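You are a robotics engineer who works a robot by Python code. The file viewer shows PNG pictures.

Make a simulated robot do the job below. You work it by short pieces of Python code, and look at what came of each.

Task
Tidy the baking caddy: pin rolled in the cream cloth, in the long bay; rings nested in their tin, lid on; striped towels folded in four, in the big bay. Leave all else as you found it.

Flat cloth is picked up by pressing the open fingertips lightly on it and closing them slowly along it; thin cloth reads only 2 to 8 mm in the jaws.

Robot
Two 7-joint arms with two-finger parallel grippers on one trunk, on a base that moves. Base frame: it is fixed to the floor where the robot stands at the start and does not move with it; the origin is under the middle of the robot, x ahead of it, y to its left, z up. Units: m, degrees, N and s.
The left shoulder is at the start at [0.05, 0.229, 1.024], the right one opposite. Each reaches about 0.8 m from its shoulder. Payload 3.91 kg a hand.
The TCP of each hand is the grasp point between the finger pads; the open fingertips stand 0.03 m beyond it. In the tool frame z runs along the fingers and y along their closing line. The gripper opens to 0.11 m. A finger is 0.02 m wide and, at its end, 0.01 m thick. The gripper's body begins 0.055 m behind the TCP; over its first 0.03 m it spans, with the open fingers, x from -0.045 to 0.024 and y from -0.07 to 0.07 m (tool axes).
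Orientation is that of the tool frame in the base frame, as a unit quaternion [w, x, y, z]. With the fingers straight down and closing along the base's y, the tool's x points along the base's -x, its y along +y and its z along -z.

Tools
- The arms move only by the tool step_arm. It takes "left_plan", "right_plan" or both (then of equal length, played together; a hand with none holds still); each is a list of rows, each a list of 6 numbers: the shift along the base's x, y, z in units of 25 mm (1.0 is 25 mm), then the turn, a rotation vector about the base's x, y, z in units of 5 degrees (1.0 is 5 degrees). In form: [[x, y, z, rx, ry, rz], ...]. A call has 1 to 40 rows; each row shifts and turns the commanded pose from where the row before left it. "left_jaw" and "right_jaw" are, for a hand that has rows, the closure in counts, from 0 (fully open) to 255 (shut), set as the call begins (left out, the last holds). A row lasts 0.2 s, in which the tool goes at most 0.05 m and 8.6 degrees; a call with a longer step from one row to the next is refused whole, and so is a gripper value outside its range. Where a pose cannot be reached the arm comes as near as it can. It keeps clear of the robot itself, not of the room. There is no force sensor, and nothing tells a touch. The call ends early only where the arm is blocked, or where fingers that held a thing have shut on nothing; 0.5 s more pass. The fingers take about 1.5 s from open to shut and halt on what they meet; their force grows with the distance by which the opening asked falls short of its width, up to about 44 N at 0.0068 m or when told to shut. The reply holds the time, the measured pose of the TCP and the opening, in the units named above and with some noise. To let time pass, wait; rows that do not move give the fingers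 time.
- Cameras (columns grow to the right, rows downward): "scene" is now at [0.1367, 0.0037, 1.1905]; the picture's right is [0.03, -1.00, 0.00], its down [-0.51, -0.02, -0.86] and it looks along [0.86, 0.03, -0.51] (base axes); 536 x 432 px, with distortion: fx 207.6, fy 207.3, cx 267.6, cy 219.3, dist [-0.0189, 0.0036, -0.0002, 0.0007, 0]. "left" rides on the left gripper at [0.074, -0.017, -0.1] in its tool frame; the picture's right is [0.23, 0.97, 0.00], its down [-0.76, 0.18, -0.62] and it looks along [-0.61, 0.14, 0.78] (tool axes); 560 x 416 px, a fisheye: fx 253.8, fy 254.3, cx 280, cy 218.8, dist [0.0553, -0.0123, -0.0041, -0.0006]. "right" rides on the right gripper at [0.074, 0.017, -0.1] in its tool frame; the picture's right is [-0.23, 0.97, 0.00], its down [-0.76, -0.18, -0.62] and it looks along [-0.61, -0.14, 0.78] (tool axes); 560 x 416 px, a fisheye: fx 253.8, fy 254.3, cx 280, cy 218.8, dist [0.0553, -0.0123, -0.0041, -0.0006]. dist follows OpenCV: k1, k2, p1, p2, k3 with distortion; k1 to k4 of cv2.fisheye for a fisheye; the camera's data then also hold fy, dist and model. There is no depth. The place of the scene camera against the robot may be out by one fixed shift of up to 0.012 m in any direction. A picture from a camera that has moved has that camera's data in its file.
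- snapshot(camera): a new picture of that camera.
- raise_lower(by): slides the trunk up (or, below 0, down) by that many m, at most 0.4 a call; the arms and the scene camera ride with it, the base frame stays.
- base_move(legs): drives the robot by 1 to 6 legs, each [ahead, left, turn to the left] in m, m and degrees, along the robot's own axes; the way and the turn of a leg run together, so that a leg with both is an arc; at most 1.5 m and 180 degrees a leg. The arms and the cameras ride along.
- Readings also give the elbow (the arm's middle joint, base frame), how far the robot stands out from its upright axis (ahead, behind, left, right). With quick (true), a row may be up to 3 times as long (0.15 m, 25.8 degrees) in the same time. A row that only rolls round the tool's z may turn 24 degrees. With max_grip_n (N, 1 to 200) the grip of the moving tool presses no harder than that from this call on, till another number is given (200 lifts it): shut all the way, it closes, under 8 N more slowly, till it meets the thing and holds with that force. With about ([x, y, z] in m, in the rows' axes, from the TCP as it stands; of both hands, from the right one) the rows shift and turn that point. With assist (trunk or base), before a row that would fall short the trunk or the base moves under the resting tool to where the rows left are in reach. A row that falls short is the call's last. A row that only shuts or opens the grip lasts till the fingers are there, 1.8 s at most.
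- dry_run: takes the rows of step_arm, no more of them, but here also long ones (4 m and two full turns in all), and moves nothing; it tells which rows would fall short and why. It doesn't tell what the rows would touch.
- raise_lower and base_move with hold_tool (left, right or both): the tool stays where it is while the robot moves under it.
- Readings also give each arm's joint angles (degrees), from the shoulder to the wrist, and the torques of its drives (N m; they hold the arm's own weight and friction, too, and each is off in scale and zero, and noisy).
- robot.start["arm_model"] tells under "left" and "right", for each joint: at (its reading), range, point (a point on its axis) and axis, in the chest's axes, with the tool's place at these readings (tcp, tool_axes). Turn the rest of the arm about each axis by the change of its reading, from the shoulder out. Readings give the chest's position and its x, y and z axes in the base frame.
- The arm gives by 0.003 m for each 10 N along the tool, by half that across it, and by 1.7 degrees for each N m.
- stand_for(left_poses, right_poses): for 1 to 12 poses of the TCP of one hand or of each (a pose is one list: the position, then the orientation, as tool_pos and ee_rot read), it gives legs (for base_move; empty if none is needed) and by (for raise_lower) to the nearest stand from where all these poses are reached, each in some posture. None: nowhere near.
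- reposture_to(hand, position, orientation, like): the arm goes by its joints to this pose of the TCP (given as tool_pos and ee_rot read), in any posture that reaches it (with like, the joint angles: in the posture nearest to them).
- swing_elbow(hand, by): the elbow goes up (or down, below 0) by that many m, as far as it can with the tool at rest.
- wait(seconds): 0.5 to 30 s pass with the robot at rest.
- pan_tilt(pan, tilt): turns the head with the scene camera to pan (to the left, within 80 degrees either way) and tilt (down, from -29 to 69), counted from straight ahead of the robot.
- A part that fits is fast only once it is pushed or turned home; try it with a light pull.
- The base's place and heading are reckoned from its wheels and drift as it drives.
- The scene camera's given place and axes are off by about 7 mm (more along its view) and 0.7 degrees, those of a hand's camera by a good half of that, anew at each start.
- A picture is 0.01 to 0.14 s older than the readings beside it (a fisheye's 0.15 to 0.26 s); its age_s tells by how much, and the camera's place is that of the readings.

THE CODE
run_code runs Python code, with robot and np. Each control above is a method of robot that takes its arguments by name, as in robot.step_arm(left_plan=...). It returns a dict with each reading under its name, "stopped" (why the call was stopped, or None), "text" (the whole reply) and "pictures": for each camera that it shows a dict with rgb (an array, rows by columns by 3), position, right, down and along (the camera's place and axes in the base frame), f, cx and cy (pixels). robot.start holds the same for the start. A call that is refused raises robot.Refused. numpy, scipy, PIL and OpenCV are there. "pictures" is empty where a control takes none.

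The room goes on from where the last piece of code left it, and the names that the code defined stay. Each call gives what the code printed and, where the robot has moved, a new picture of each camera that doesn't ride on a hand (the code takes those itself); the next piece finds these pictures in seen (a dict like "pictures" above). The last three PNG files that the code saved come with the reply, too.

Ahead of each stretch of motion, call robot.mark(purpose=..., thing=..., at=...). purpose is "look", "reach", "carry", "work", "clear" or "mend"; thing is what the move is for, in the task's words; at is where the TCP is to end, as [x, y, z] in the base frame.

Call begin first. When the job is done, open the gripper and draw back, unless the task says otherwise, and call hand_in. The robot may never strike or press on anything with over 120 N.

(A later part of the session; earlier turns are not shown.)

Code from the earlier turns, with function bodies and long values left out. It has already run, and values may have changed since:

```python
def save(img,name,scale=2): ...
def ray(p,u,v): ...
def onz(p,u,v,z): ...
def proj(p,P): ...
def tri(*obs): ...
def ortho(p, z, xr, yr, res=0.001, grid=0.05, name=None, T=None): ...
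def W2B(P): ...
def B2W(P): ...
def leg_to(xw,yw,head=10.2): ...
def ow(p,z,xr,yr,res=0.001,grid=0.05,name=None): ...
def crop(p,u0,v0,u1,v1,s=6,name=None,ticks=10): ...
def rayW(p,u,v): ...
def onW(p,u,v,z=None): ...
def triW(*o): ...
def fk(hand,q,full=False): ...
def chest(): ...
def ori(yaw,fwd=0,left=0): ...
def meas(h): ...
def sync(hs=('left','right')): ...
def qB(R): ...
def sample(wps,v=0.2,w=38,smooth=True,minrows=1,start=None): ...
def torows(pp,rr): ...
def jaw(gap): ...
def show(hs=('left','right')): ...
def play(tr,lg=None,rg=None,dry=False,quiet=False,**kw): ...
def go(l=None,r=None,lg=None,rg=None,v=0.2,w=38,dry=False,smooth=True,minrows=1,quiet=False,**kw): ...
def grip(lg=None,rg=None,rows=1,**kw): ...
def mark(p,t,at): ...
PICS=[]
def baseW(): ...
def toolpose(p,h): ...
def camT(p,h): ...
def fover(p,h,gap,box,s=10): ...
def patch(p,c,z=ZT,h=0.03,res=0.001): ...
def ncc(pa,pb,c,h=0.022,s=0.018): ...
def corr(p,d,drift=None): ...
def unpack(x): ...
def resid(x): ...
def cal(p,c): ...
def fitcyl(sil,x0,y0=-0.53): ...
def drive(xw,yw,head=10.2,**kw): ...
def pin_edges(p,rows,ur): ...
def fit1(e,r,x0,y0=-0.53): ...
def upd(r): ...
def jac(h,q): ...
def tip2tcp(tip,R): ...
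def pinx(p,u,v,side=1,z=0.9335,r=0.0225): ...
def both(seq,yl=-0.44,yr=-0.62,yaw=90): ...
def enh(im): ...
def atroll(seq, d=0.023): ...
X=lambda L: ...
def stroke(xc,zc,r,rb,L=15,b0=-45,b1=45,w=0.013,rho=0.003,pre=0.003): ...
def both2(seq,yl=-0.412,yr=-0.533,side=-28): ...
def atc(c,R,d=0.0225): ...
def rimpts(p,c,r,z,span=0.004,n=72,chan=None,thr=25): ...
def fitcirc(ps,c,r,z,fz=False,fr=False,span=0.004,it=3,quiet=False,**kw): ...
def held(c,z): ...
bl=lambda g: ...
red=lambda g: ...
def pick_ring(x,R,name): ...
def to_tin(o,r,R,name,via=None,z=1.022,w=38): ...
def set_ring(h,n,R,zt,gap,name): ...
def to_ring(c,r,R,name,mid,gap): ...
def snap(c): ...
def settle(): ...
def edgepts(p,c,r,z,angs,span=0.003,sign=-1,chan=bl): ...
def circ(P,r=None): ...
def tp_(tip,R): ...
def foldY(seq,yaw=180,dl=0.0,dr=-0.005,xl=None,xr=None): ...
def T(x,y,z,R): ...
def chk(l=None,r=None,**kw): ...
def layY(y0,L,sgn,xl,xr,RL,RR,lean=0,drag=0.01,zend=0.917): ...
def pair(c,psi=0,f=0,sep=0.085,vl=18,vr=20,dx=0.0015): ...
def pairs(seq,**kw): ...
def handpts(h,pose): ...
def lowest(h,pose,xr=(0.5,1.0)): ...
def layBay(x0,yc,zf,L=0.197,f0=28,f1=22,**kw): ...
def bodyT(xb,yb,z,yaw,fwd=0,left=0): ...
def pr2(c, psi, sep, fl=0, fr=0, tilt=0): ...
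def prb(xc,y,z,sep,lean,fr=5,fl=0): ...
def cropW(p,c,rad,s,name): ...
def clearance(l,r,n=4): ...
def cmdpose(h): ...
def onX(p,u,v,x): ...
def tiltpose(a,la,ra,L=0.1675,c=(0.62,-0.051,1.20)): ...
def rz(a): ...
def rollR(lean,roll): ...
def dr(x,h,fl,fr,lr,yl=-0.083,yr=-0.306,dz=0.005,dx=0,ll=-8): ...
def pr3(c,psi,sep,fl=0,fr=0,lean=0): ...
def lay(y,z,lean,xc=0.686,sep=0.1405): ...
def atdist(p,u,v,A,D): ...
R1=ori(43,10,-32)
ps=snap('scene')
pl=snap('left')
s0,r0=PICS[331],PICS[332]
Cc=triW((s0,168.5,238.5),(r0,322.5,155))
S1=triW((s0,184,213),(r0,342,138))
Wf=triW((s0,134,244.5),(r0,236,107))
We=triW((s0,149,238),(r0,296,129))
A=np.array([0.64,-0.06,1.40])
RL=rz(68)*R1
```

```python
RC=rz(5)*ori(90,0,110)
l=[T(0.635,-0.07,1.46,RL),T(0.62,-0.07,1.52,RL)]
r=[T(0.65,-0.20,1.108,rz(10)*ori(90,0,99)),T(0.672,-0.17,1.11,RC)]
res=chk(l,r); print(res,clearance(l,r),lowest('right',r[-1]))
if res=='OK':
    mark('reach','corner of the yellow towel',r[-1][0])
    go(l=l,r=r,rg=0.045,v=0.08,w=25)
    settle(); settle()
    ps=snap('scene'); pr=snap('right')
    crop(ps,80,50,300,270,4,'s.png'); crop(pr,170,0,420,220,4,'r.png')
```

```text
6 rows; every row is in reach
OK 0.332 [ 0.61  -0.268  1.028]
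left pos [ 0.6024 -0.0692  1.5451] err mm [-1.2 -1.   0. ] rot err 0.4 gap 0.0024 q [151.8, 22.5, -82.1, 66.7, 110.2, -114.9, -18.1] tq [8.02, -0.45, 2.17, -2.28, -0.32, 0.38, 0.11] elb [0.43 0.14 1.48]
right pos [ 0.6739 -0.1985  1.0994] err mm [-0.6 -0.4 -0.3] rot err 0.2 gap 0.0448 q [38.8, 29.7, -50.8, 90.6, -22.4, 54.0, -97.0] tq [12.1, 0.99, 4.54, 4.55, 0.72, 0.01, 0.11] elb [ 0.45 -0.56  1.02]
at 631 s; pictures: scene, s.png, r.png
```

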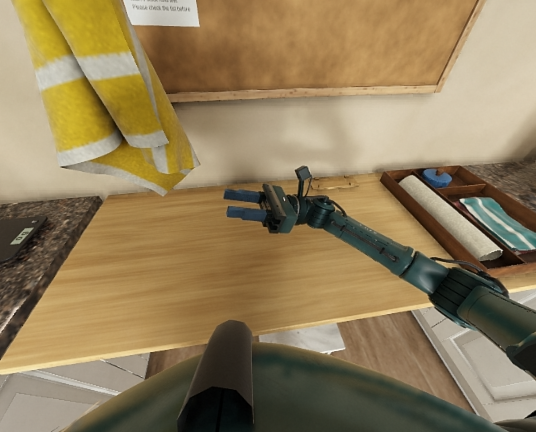

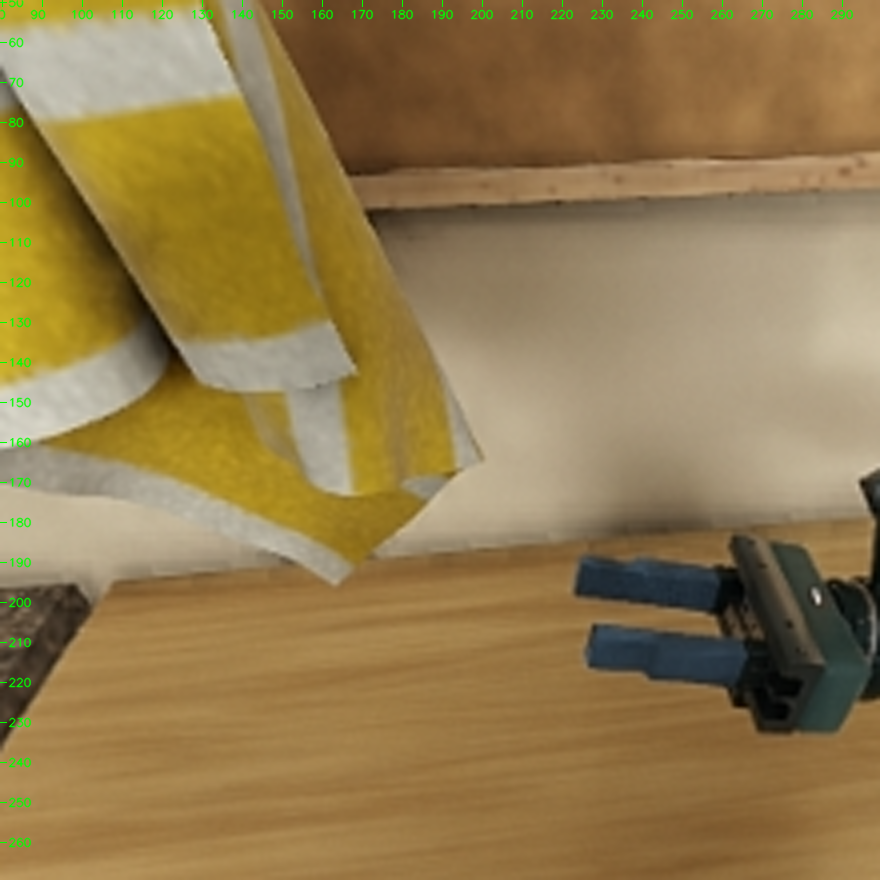

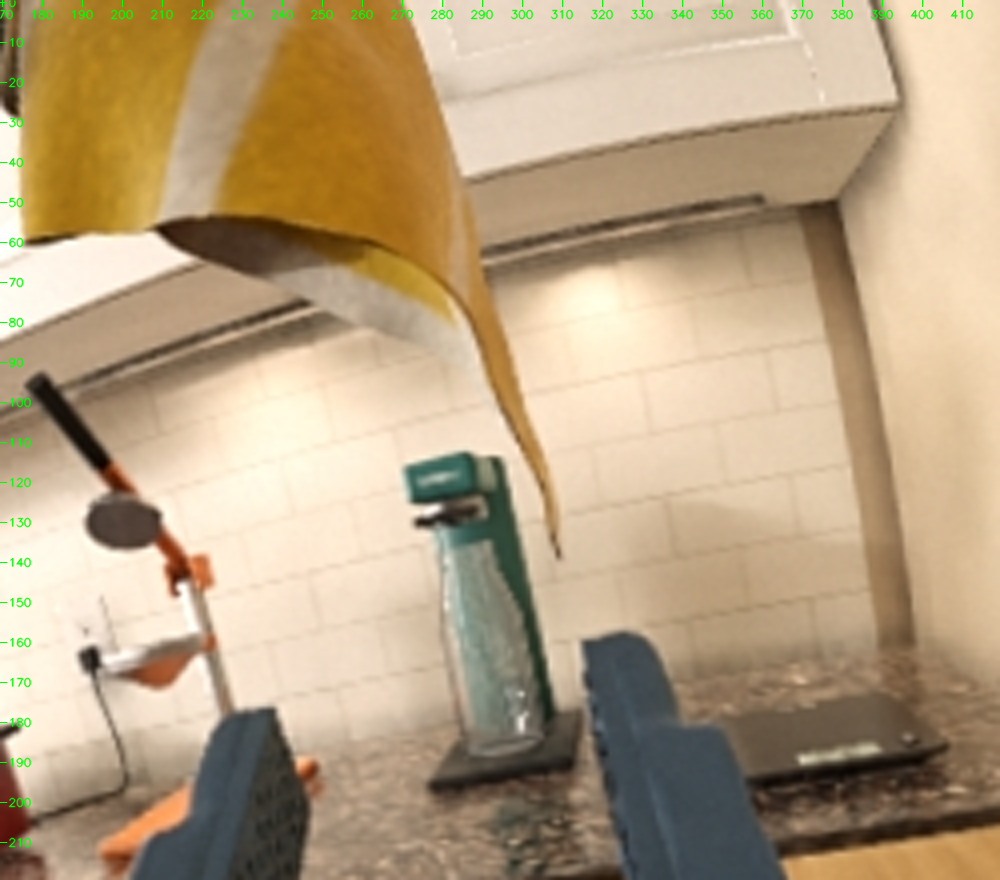

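```python
print('C',triW((ps,164.5,195.7),(pr,309,139.5)),'edge',triW((ps,181,174),(pr,296,103)))
pp,RR=meas('right')[:2]; tip=pp+RR.apply([0,0,0.03])
for s in (-1,1):
    for dx in (-0.01,0.01):
        P=tip+RR.apply([dx,s*0.0224,0]); print(P.round(4),np.round(proj(ps,W2B(P))[:2],1),np.round(proj(pr,W2B(P))[:2],1))
ps=snap('scene'); pr=snap('right')
crop(ps,130,140,250,230,8,'s.png'); crop(pr,230,60,350,180,7,'r.png')
```

```text
C (array([ 0.6861, -0.0659,  1.1262]), [0.0027, 0.0027]) edge (array([ 0.6869, -0.1063,  1.1623]), [0.0018, 0.0018])
[ 0.6488 -0.1691  1.1004] [223.  211.8] [248.7 203.9]
[ 0.6495 -0.1758  1.1192] [225.2 203.4] [238.7 177. ]
[ 0.6934 -0.165   1.1002] [220.6 197.3] [318.9 190. ]
[ 0.6941 -0.1717  1.119 ] [222.6 189.1] [313.8 161. ]
at 631 s; pictures: s.png, r.png
```

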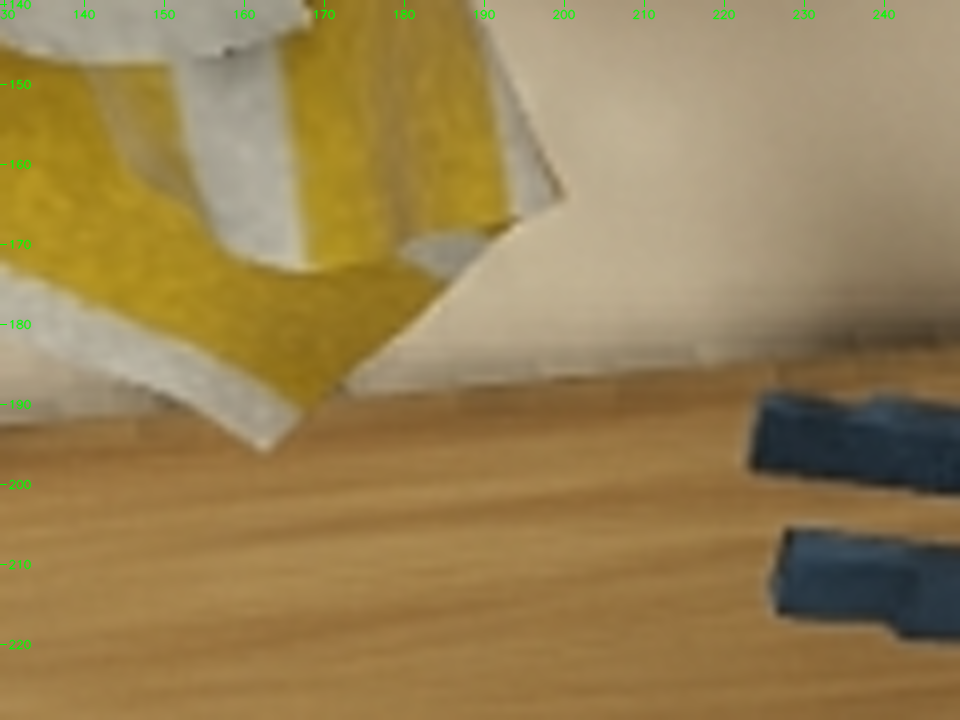

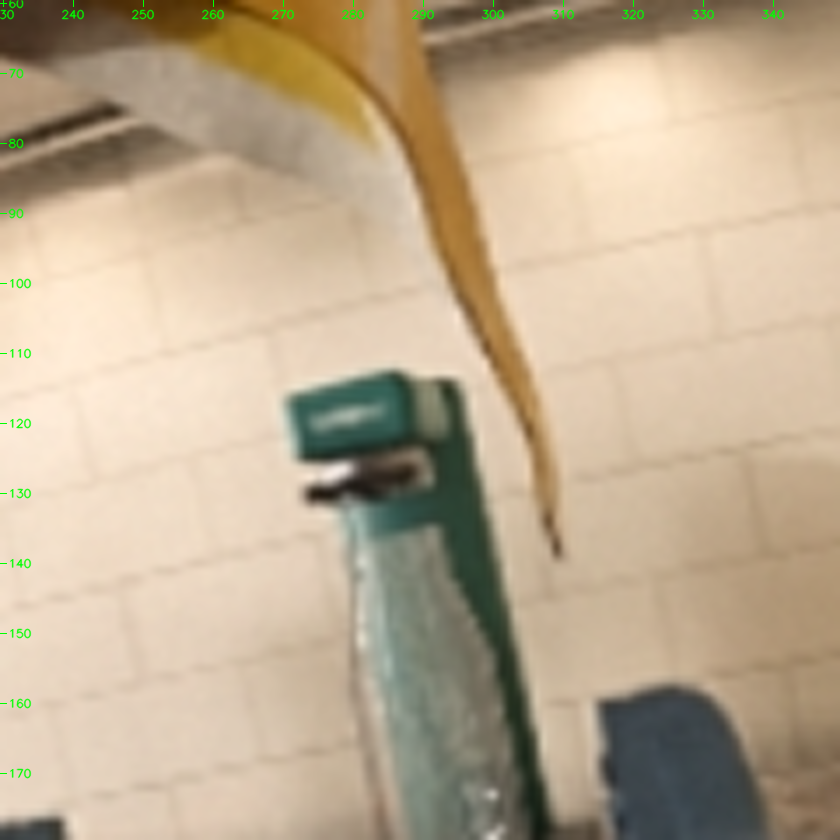

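```python
RC=rz(7)*ori(90,0,113)
r=[T(0.687,-0.105,1.132,RC),T(0.681,-0.052,1.154,RC)]
res=chk(r=r); print(res)
if res=='OK':
    mark('reach','corner of the yellow towel',r[-1][0])
    go(r=r,rg=0.04,v=0.09)
    settle()
    ps=snap('scene'); pr=snap('right')
    crop(ps,120,140,240,230,8,'s.png'); crop(pr,180,80,380,250,5,'r.png')
```

```text
6 rows; every row is in reach
OK
right pos [ 0.6841 -0.0792  1.1423] err mm [-0.3  0.2  0. ] rot err 0.2 gap 0.0396 q [46.8, 12.1, -55.9, 82.3, -24.9, 45.6, -96.5] tq [13.63, -2.71, 3.77, 4.04, 0.6, -0.08, 0.02] elb [ 0.51 -0.47  1.02]
at 634 s; pictures: scene, s.png, r.png
```

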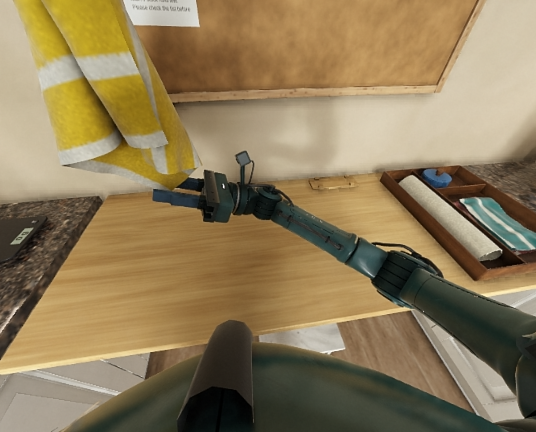

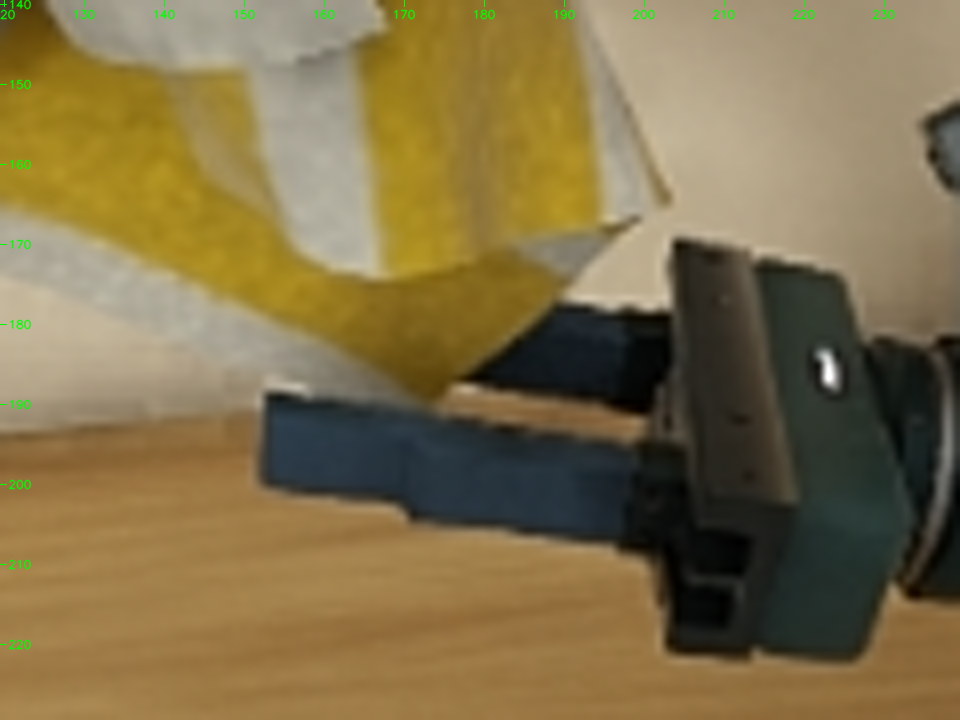

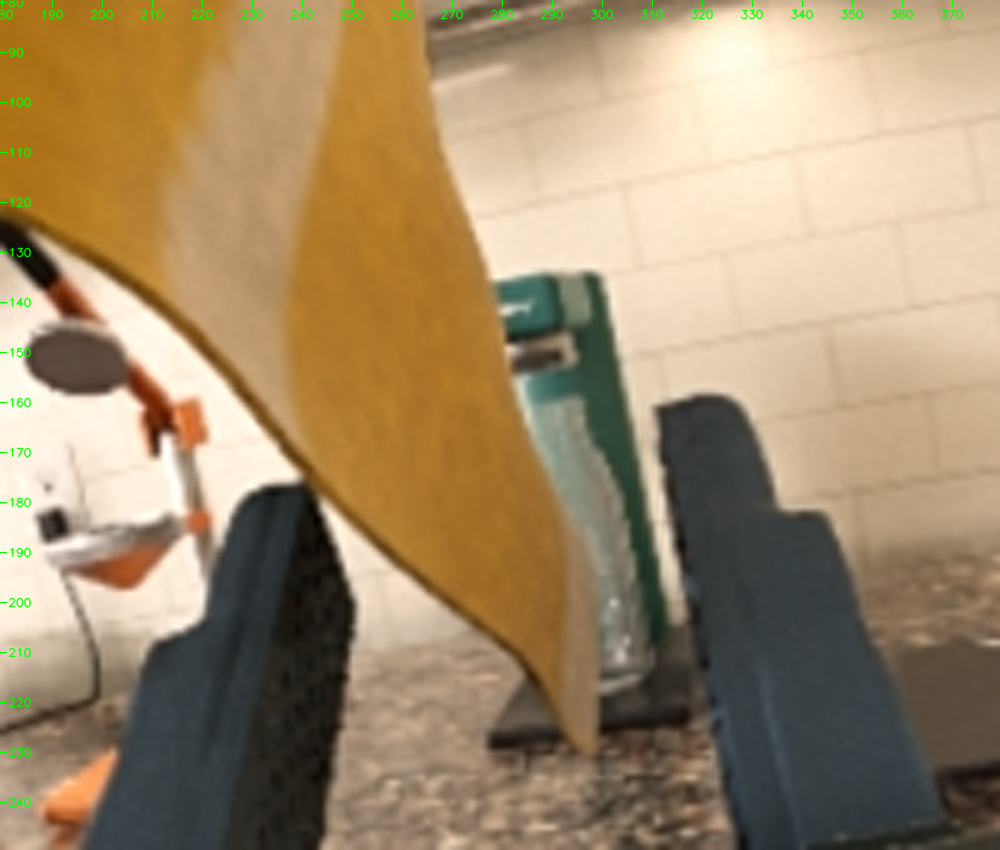

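```python
go(r=[T(0.682,-0.055,1.160,RC)],v=0.05,quiet=True)
grip(rg=0,max_grip_n=28)
settle()
ps=snap('scene'); pr=snap('right')
crop(ps,120,140,240,230,8,'s.png'); crop(pr,180,80,380,250,5,'r.png')
```

```text
right pos [ 0.6852 -0.0824  1.1485] err mm [-0.1 -0.   0.2] rot err 0.3 gap 0.0018 q [47.5, 12.6, -55.7, 82.6, -24.7, 45.8, -95.5] tq [13.72, -3.22, 4.01, 3.58, 0.7, 0.01, -0.02] elb [ 0.51 -0.48  1.03]
at 638 s; pictures: scene, s.png, r.png
```

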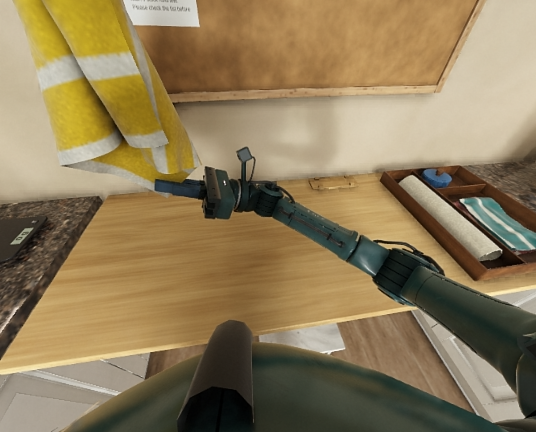

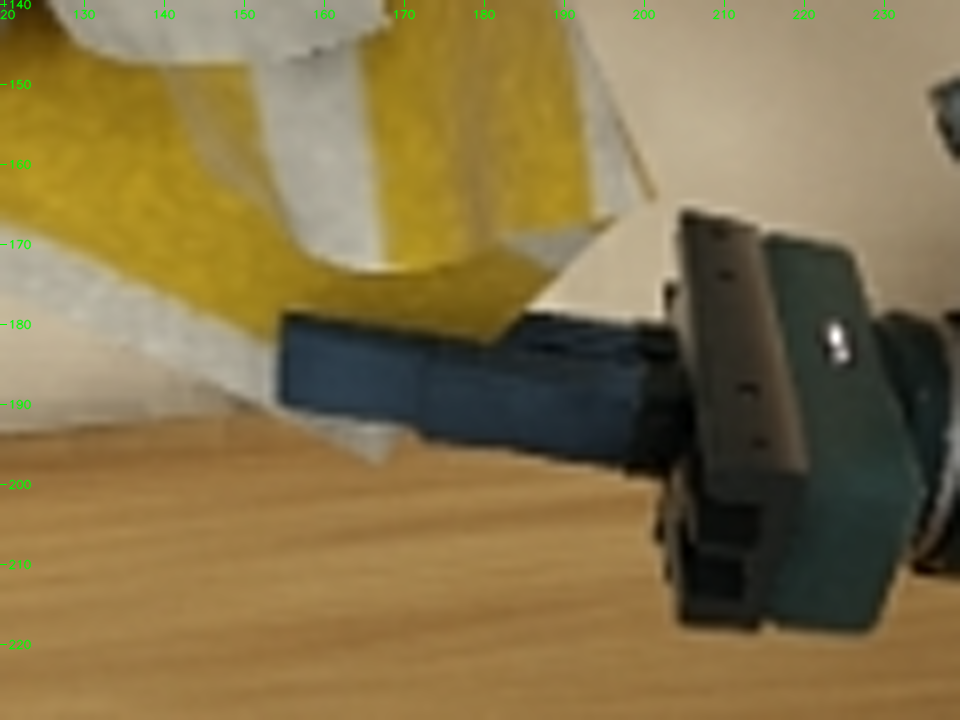

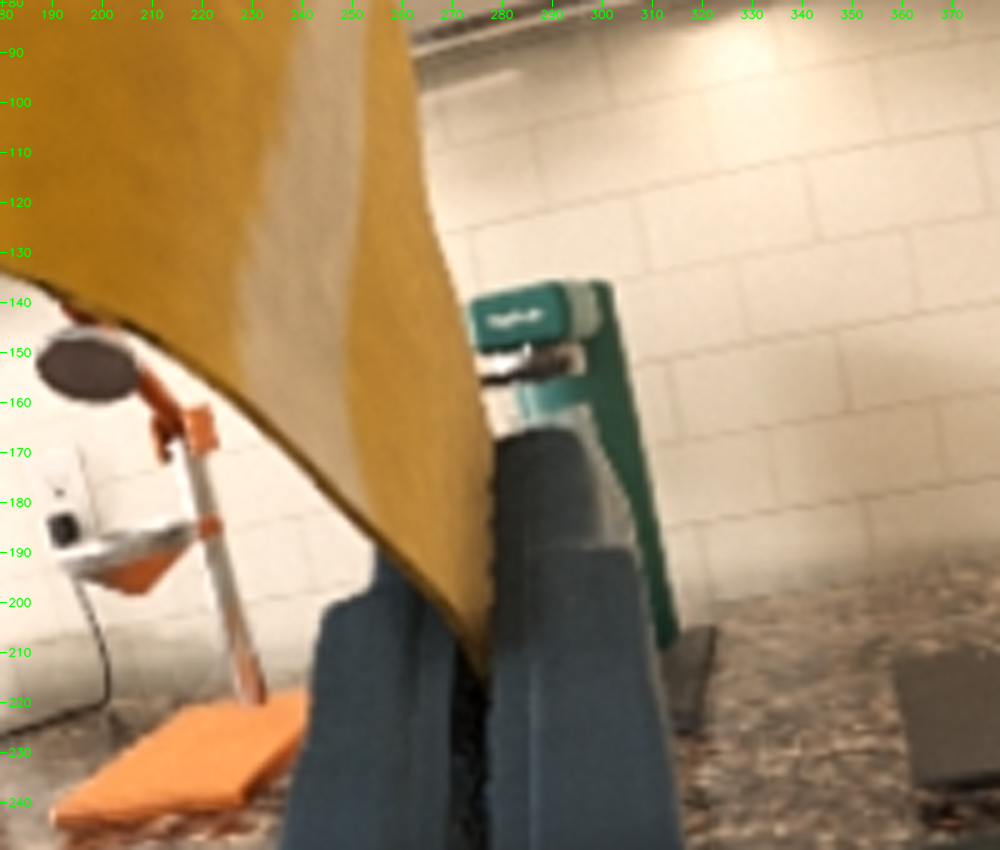

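```python
def tipof(p): return p[0]+p[1].apply([0,0,0.03])
r1=[T(0.675,-0.12,1.18,rz(5)*ori(90,0,92)),T(0.655,-0.20,1.24,ori(92,5,62)),T(0.63,-0.25,1.31,ori(90,10,32))]
l1=[T(0.625,-0.03,1.47,rz(55)*R1),T(0.63,0.02,1.37,rz(45)*ori(43,10,-36)),T(0.63,0.02,1.22,ori(88,10,-45))]
r2=[T(0.61,-0.25,1.36,ori(90,14,14)),T(0.60,-0.245,1.385,ori(90,15,8))]
l2=[T(0.635,0.02,1.19,ori(88,8,-58)),T(0.63,-0.03,1.15,ori(90,0,-75))]
print([np.linalg.norm(tipof(a)-tipof(b)).round(3) for a,b in zip(l1,r1)])
print(chk(l1+l2,r1+r2),clearance(l1+l2,r1+r2))
```

```text
[np.float64(0.308), np.float64(0.257), np.float64(0.285)]
19 rows; every row is in reach
OK 0.271
at 638 s; pictures: scene
```

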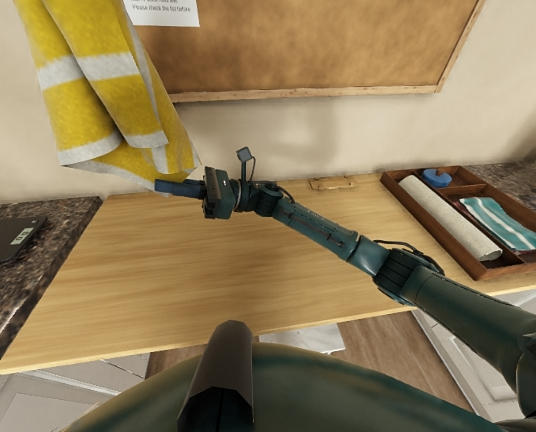

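```python
r1=[T(0.675,-0.13,1.18,rz(5)*ori(90,0,92)),T(0.655,-0.22,1.24,ori(92,5,62)),T(0.63,-0.26,1.31,ori(90,10,32)),T(0.605,-0.25,1.378,ori(90,15,10))]
l1=[T(0.625,0.0,1.48,rz(55)*R1),T(0.63,0.075,1.38,rz(45)*ori(43,10,-36)),T(0.63,0.065,1.23,ori(88,8,-55)),T(0.62,-0.03,1.12,ori(90,0,-75))]
print([np.linalg.norm(tipof(a)-tipof(b)).round(3) for a,b in zip(l1,r1)])
res=chk(l1,r1); print(res,clearance(l1,r1))
if res=='OK':
    mark('work','yellow striped towel',r1[-1][0])
    go(l=l1,r=r1,v=0.17)
    settle()
    ps=snap('scene'); pl=snap('left'); pr=snap('right')
    save(ps['rgb'],'s.png',2); save(pl['rgb'],'l.png',2); save(pr['rgb'],'r.png',2)
```

```text
[np.float64(0.331), np.float64(0.327), np.float64(0.335), np.float64(0.339)]
19 rows; every row is in reach
OK 0.343
left pos [ 0.6191 -0.0012  1.1277] err mm [-0.9 -0.2 -0.1] rot err 0.5 gap 0.0024 q [91.3, 80.7, -100.5, 115.0, 163.4, -52.8, -89.3] tq [8.25, -0.09, 5.5, 0.73, 0.75, -0.05, 0.08] elb [0.37 0.34 1.22]
right pos [ 0.5971 -0.2554  1.4066] err mm [-0.2 -0.2  0.1] rot err 0.2 gap 0.002 q [139.4, 25.4, -84.4, 86.7, -54.3, 100.8, -22.0] tq [9.57, 0.0, 3.6, -3.7, -0.14, -0.49, 0.0] elb [ 0.46 -0.54  1.45]
at 643 s; pictures: scene, s.png, l.png, r.png
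```

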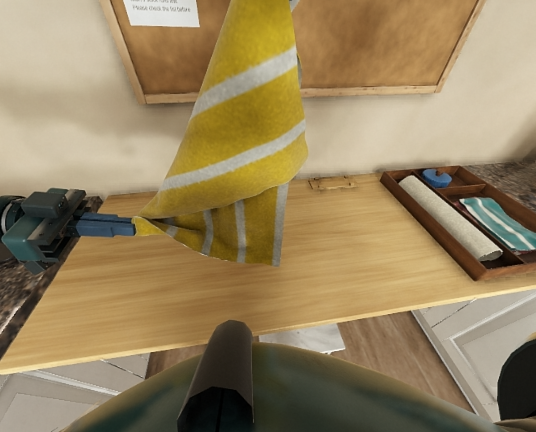

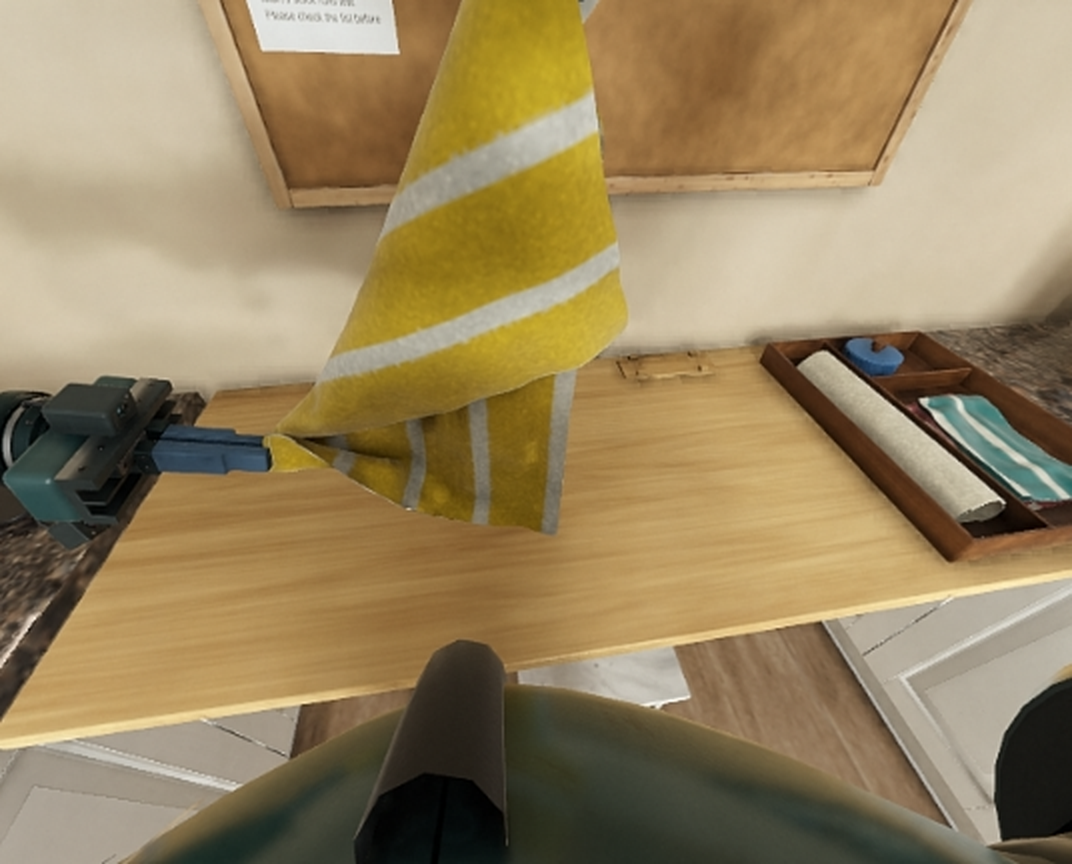

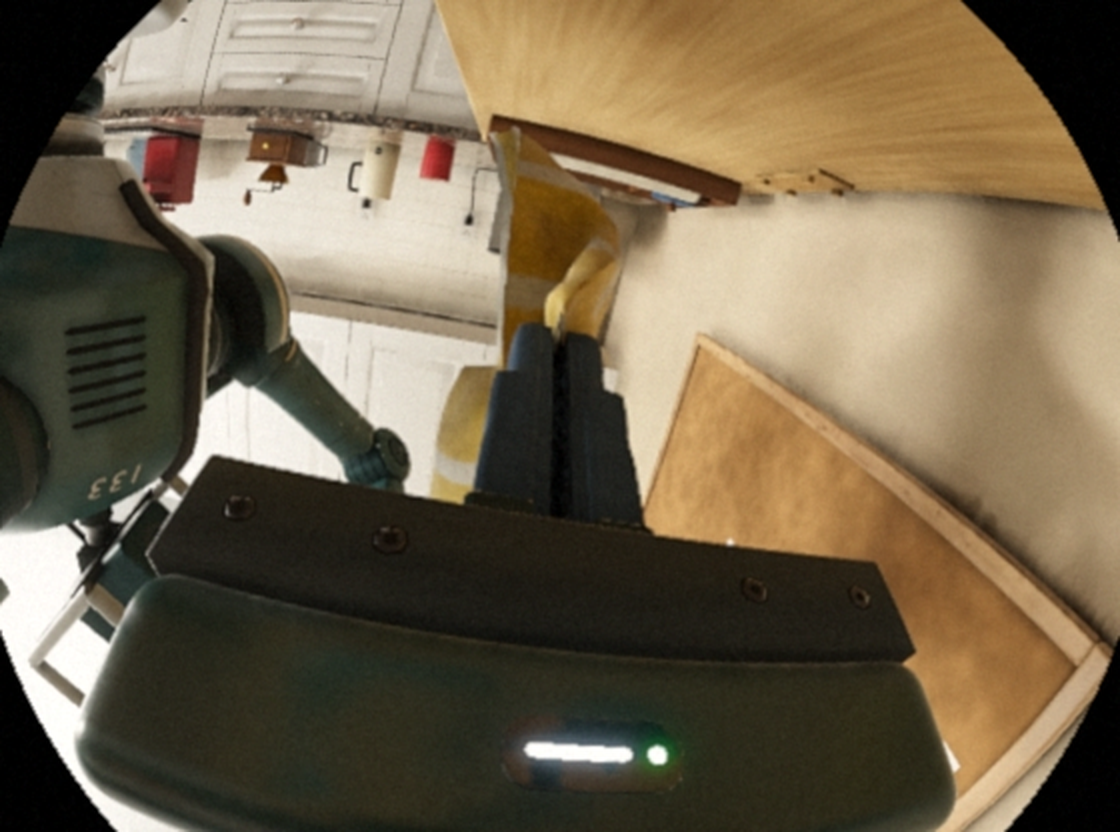

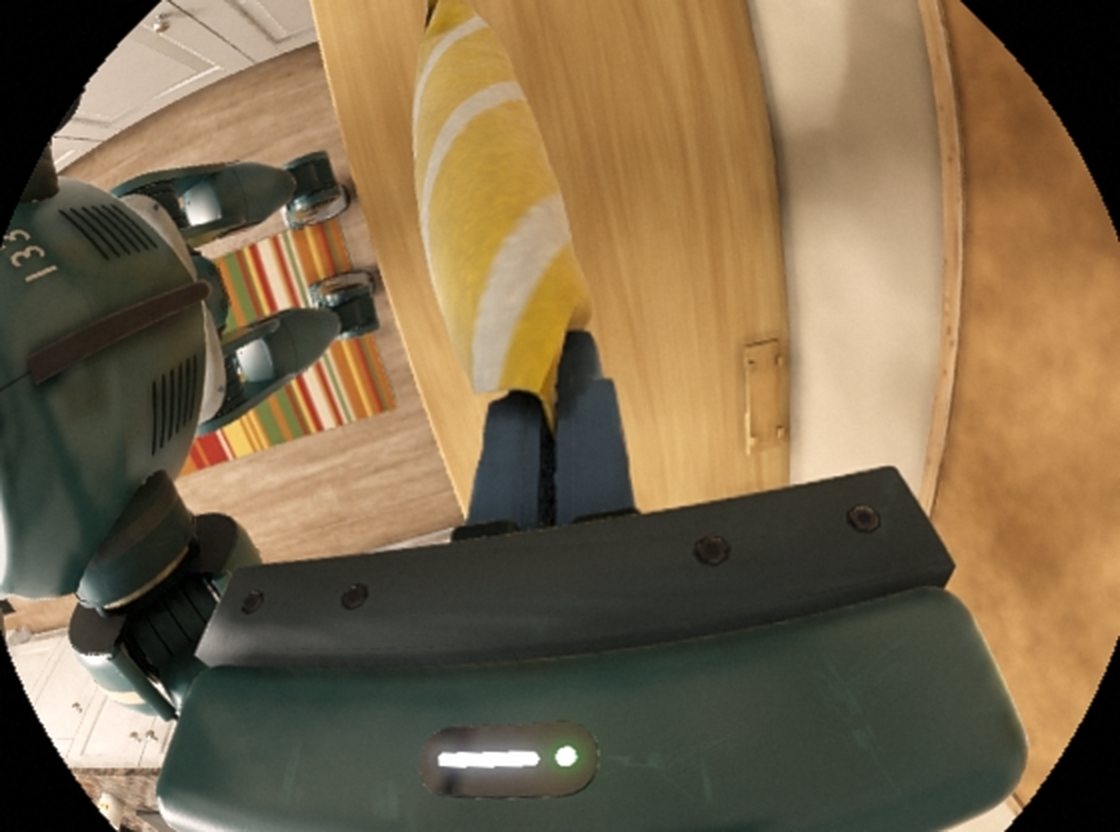

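```python
l1=[T(0.615,-0.09,1.075,ori(90,0,-72)),T(0.61,-0.135,1.045,ori(90,0,-68))]
l2=[T(0.61,-0.12,1.05,ori(90,0,-69)),T(0.60,-0.07,1.10,rz(10)*ori(90,0,-78)),T(0.585,-0.08,1.14,rz(18)*ori(90,0,-85))]
res=chk(l1+l2); print(res,lowest('left',l1[-1]))
if res=='OK':
    mark('clear','yellow striped towel',l2[-1][0])
    go(l=l1,v=0.12,quiet=True)
    go(l=l2,lg=0.05,v=[0.025,0.12,0.12])
    settle(); settle()
    ps=snap('scene'); pl=snap('left'); pr=snap('right')
    crop(ps,130,0,400,320,3,'s.png'); save(pl['rgb'],'l.png',2); save(pr['rgb'],'r.png',2)
```

```text
9 rows; every row is in reach
OK [0.573 0.01  1.002]
left pos [ 0.5751 -0.052   1.1419] err mm [-0.7 -0.4 -0.7] rot err 0.4 gap 0.0504 q [-6.3, 84.2, -7.5, 138.6, 164.1, -21.2, -90.3] tq [5.84, 7.33, 4.71, 1.83, 0.41, -0.15, 0.06] elb [0.31 0.35 1.19]
at 652 s; pictures: scene, s.png, l.png, r.png
```

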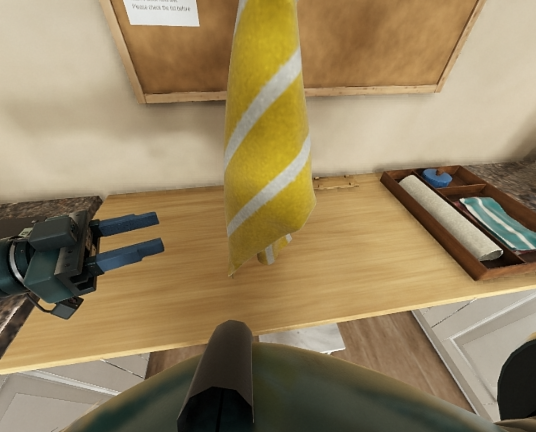

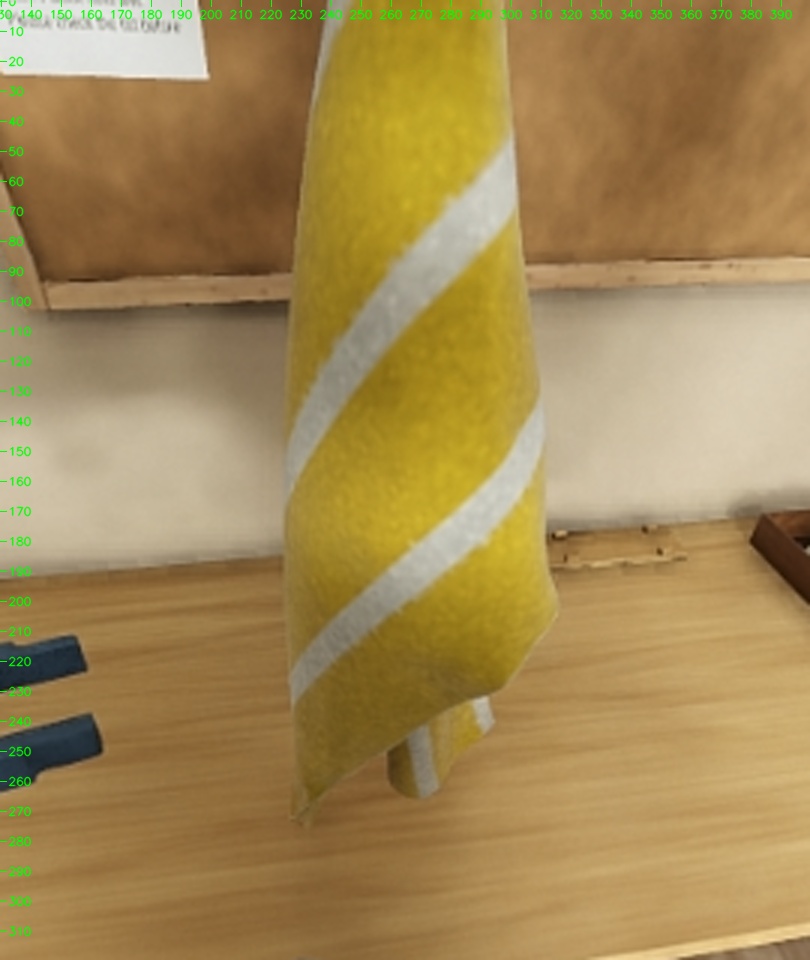

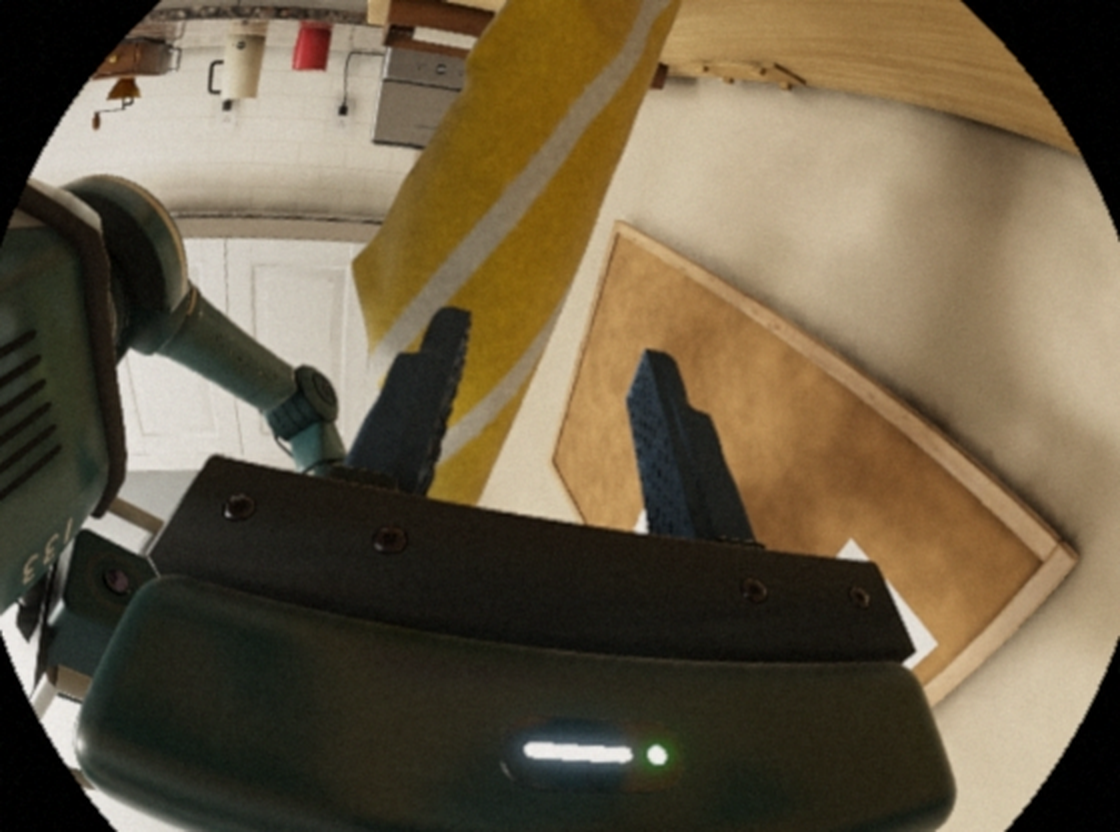

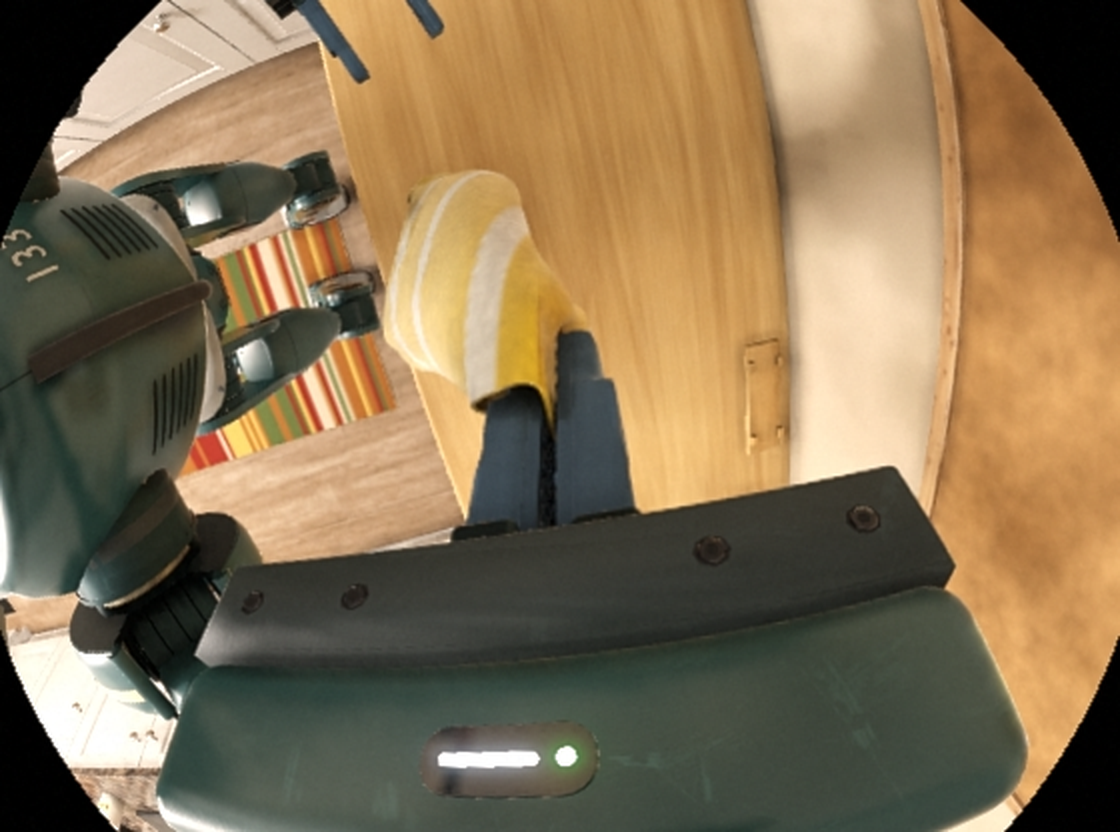

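```python
ps=snap('scene'); pl=snap('left'); pr=snap('right')
crop(ps,200,110,340,290,5,'s.png'); crop(pl,150,0,360,260,4,'l.png'); crop(pr,170,60,310,230,6,'r.png')
```

```text
at 656 s; pictures: s.png, l.png, r.png
```

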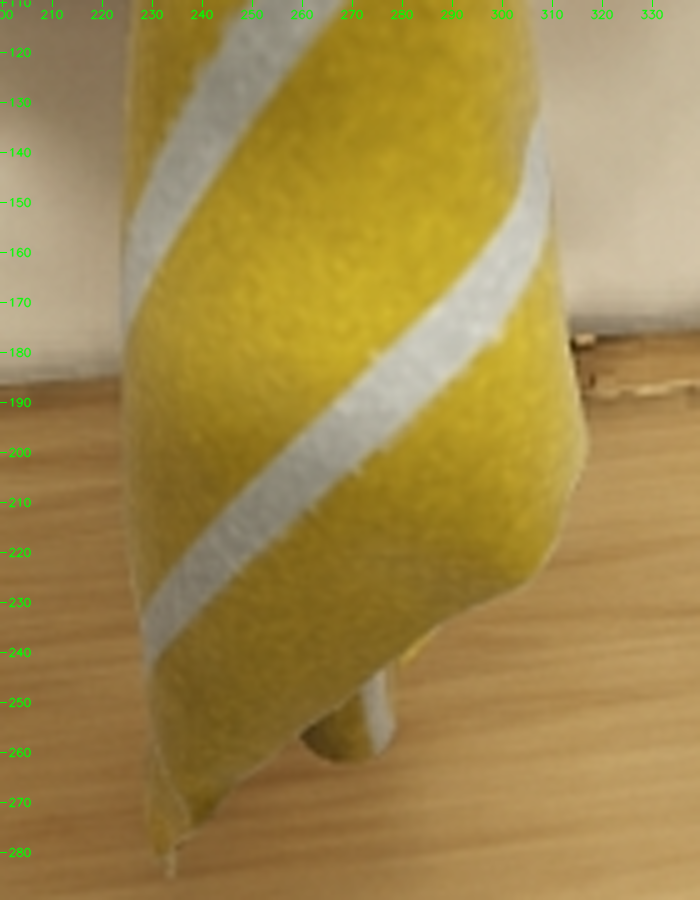

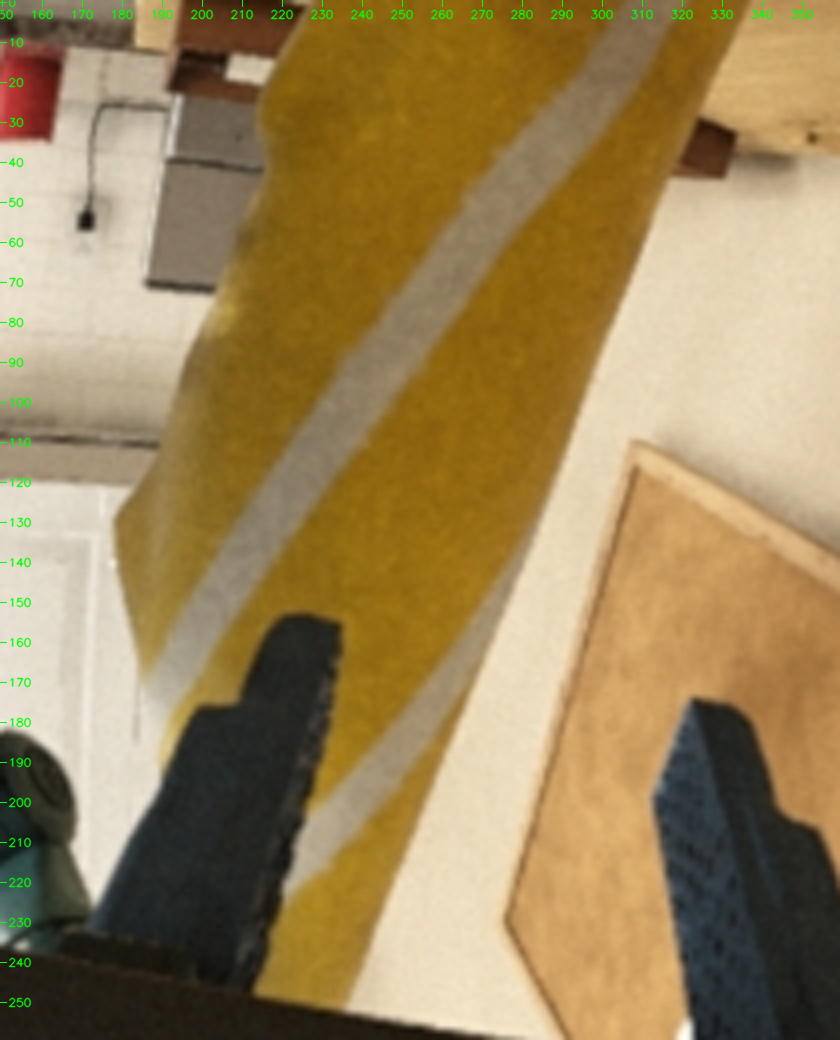

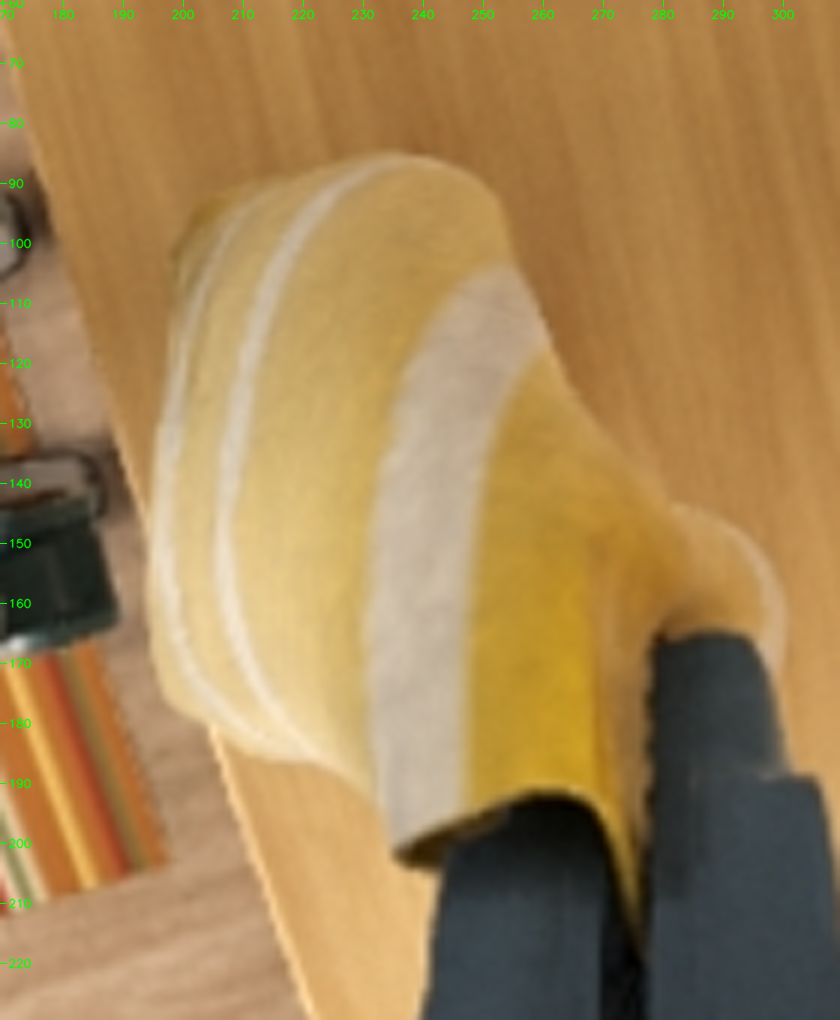

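```python
def seqR(cx,cy,cz,yaw1,fw,n=6):
    out=[]
    for k in np.linspace(0,1,n+1)[1:]:
        kk=min(1,k*1.5)
        out.append(T(0.605+(cx-0.605)*kk,-0.25+(cy+0.25)*kk,1.378+(cz-1.378)*kk,ori(90+(yaw1-90)*k,15+(fw-15)*kk,10*(1-kk))))
    return out
for c in [(0.70,-0.34,1.32,-95,5),(0.68,-0.32,1.32,-95,3),(0.72,-0.36,1.32,-95,8),(0.70,-0.34,1.33,-105,8)]:
    r=seqR(*c)
    for az in (-30,-40,-50):
        Rl=rz(az+90)*ori(90,0,-80); f=Rl.apply([0,0,1])
        Dp=np.array([c[0]+0.0,c[1]+0.06,c[2]-0.235])
        l=[T(*(np.array([0.585,-0.08,1.14])*(1-k)+(Dp-0.08*f)*k),rz(18+(az+72)*k)*ori(90,0,-85+5*k)) for k in np.linspace(0,1,7)[1:]]
        res=chk(l+[T(*(Dp+0.03*f),Rl)],r+[r[-1]]); print(c,az,res[:200])
```

```text
30 rows; left hand would fall short: row 6, 7, 8, 9, 10, 11, 12, 13, 14, 15, 16, 17, 19, 21, 23 (row 6: joint 4 at its end (1 is at the shoulder); short by 0.004 m and 1.0 degrees; another posture of the arm reaches the last pose; with assist the robot looks for a place from which the rows are in reach)
(0.7, -0.34, 1.32, -95, 5) -30 left hand would fall short: row 6, 7, 8, 9, 10, 11, 12, 13, 14, 15, 16, 17, 19, 21, 23 (row 6: joint 4 at its end (1 is at the shoulder); short by 0.004 m and 1.0 degrees; another posture of the arm r
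30 rows; left hand would fall short: row 9, 11, 13, 15, 18 (row 9: joint 4 at its end (1 is at the shoulder); short by 0.006 m and 1.0 degrees; another posture of the arm reaches the last pose; with assist the robot looks for a place from which the rows are in reach)
(0.7, -0.34, 1.32, -95, 5) -40 left hand would fall short: row 9, 11, 13, 15, 18 (row 9: joint 4 at its end (1 is at the shoulder); short by 0.006 m and 1.0 degrees; another posture of the arm reaches the last pose; with assist the
30 rows; every row is in reach
(0.7, -0.34, 1.32, -95, 5) -50 OK
30 rows; left hand would fall short: row 6, 7, 8, 9, 10, 11, 12, 13, 14, 15, 16, 17, 18, 19, 20, 21, 22, 23, 24, 25 (row 6: joint 4 at its end (1 is at the shoulder); short by 0.006 m and 2.0 degrees; another posture of the arm reaches the last pose; with assist the robot looks for a place from which the rows are in reach)
(0.68, -0.32, 1.32, -95, 3) -30 left hand would fall short: row 6, 7, 8, 9, 10, 11, 12, 13, 14, 15, 16, 17, 18, 19, 20, 21, 22, 23, 24, 25 (row 6: joint 4 at its end (1 is at the shoulder); short by 0.006 m and 2.0 degrees; another 
30 rows; left hand would fall short: row 8, 9, 10, 11, 12, 14, 16, 18, 20, 22, 24 (row 8: joint 4 at its end (1 is at the shoulder); short by 0.006 m and 1.0 degrees; another posture of the arm reaches the last pose; with assist the robot looks for a place from which the rows are in reach)
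(0.68, -0.32, 1.32, -95, 3) -40 left hand would fall short: row 8, 9, 10, 11, 12, 14, 16, 18, 20, 22, 24 (row 8: joint 4 at its end (1 is at the shoulder); short by 0.006 m and 1.0 degrees; another posture of the arm reaches the las
30 rows; left hand would fall short: row 15 (row 15: joint 4 at its end (1 is at the shoulder); short by 0.005 m and 1.0 degrees; another posture of the arm reaches the last pose; with assist the robot looks for a place from which the rows are in reach)
(0.68, -0.32, 1.32, -95, 3) -50 left hand would fall short: row 15 (row 15: joint 4 at its end (1 is at the shoulder); short by 0.005 m and 1.0 degrees; another posture of the arm reaches the last pose; with assist the robot looks f
30 rows; left hand would fall short: row 7, 8, 9, 10, 11, 13, 15, 17 (row 7: joint 4 at its end (1 is at the shoulder); short by 0.007 m and 2.0 degrees; another posture of the arm reaches the last pose; with assist the robot looks for a place from which the rows are in reach)
(0.72, -0.36, 1.32, -95, 8) -30 left hand would fall short: row 7, 8, 9, 10, 11, 13, 15, 17 (row 7: joint 4 at its end (1 is at the shoulder); short by 0.007 m and 2.0 degrees; another posture of the arm reaches the last pose; with 
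30 rows; every row is in reach
(0.72, -0.36, 1.32, -95, 8) -40 OK
30 rows; every row is in reach
(0.72, -0.36, 1.32, -95, 8) -50 OK
31 rows; left hand would fall short: row 7, 8, 9, 10, 11, 12, 13, 14, 15, 16, 17, 18, 20, 22, 24 (row 7: joint 4 at its end (1 is at the shoulder); short by 0.004 m and 1.0 degrees; another posture of the arm reaches the last pose; with assist the robot looks for a place from which the rows are in reach)
(0.7, -0.34, 1.33, -105, 8) -30 left hand would fall short: row 7, 8, 9, 10, 11, 12, 13, 14, 15, 16, 17, 18, 20, 22, 24 (row 7: joint 4 at its end (1 is at the shoulder); short by 0.004 m and 1.0 degrees; another posture of the arm 
31 rows; left hand would fall short: row 9, 11, 13, 15, 17, 20 (row 9: joint 4 at its end (1 is at the shoulder); short by 0.006 m and 1.0 degrees; another posture of the arm reaches the last pose; with assist the robot looks for a place from which the rows are in reach)
(0.7, -0.34, 1.33, -105, 8) -40 left hand would fall short: row 9, 11, 13, 15, 17, 20 (row 9: joint 4 at its end (1 is at the shoulder); short by 0.006 m and 1.0 degrees; another posture of the arm reaches the last pose; with assist
31 rows; every row is in reach
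(0.7, -0.34, 1.33, -105, 8) -50 OK
at 656 s; pictures: scene
```

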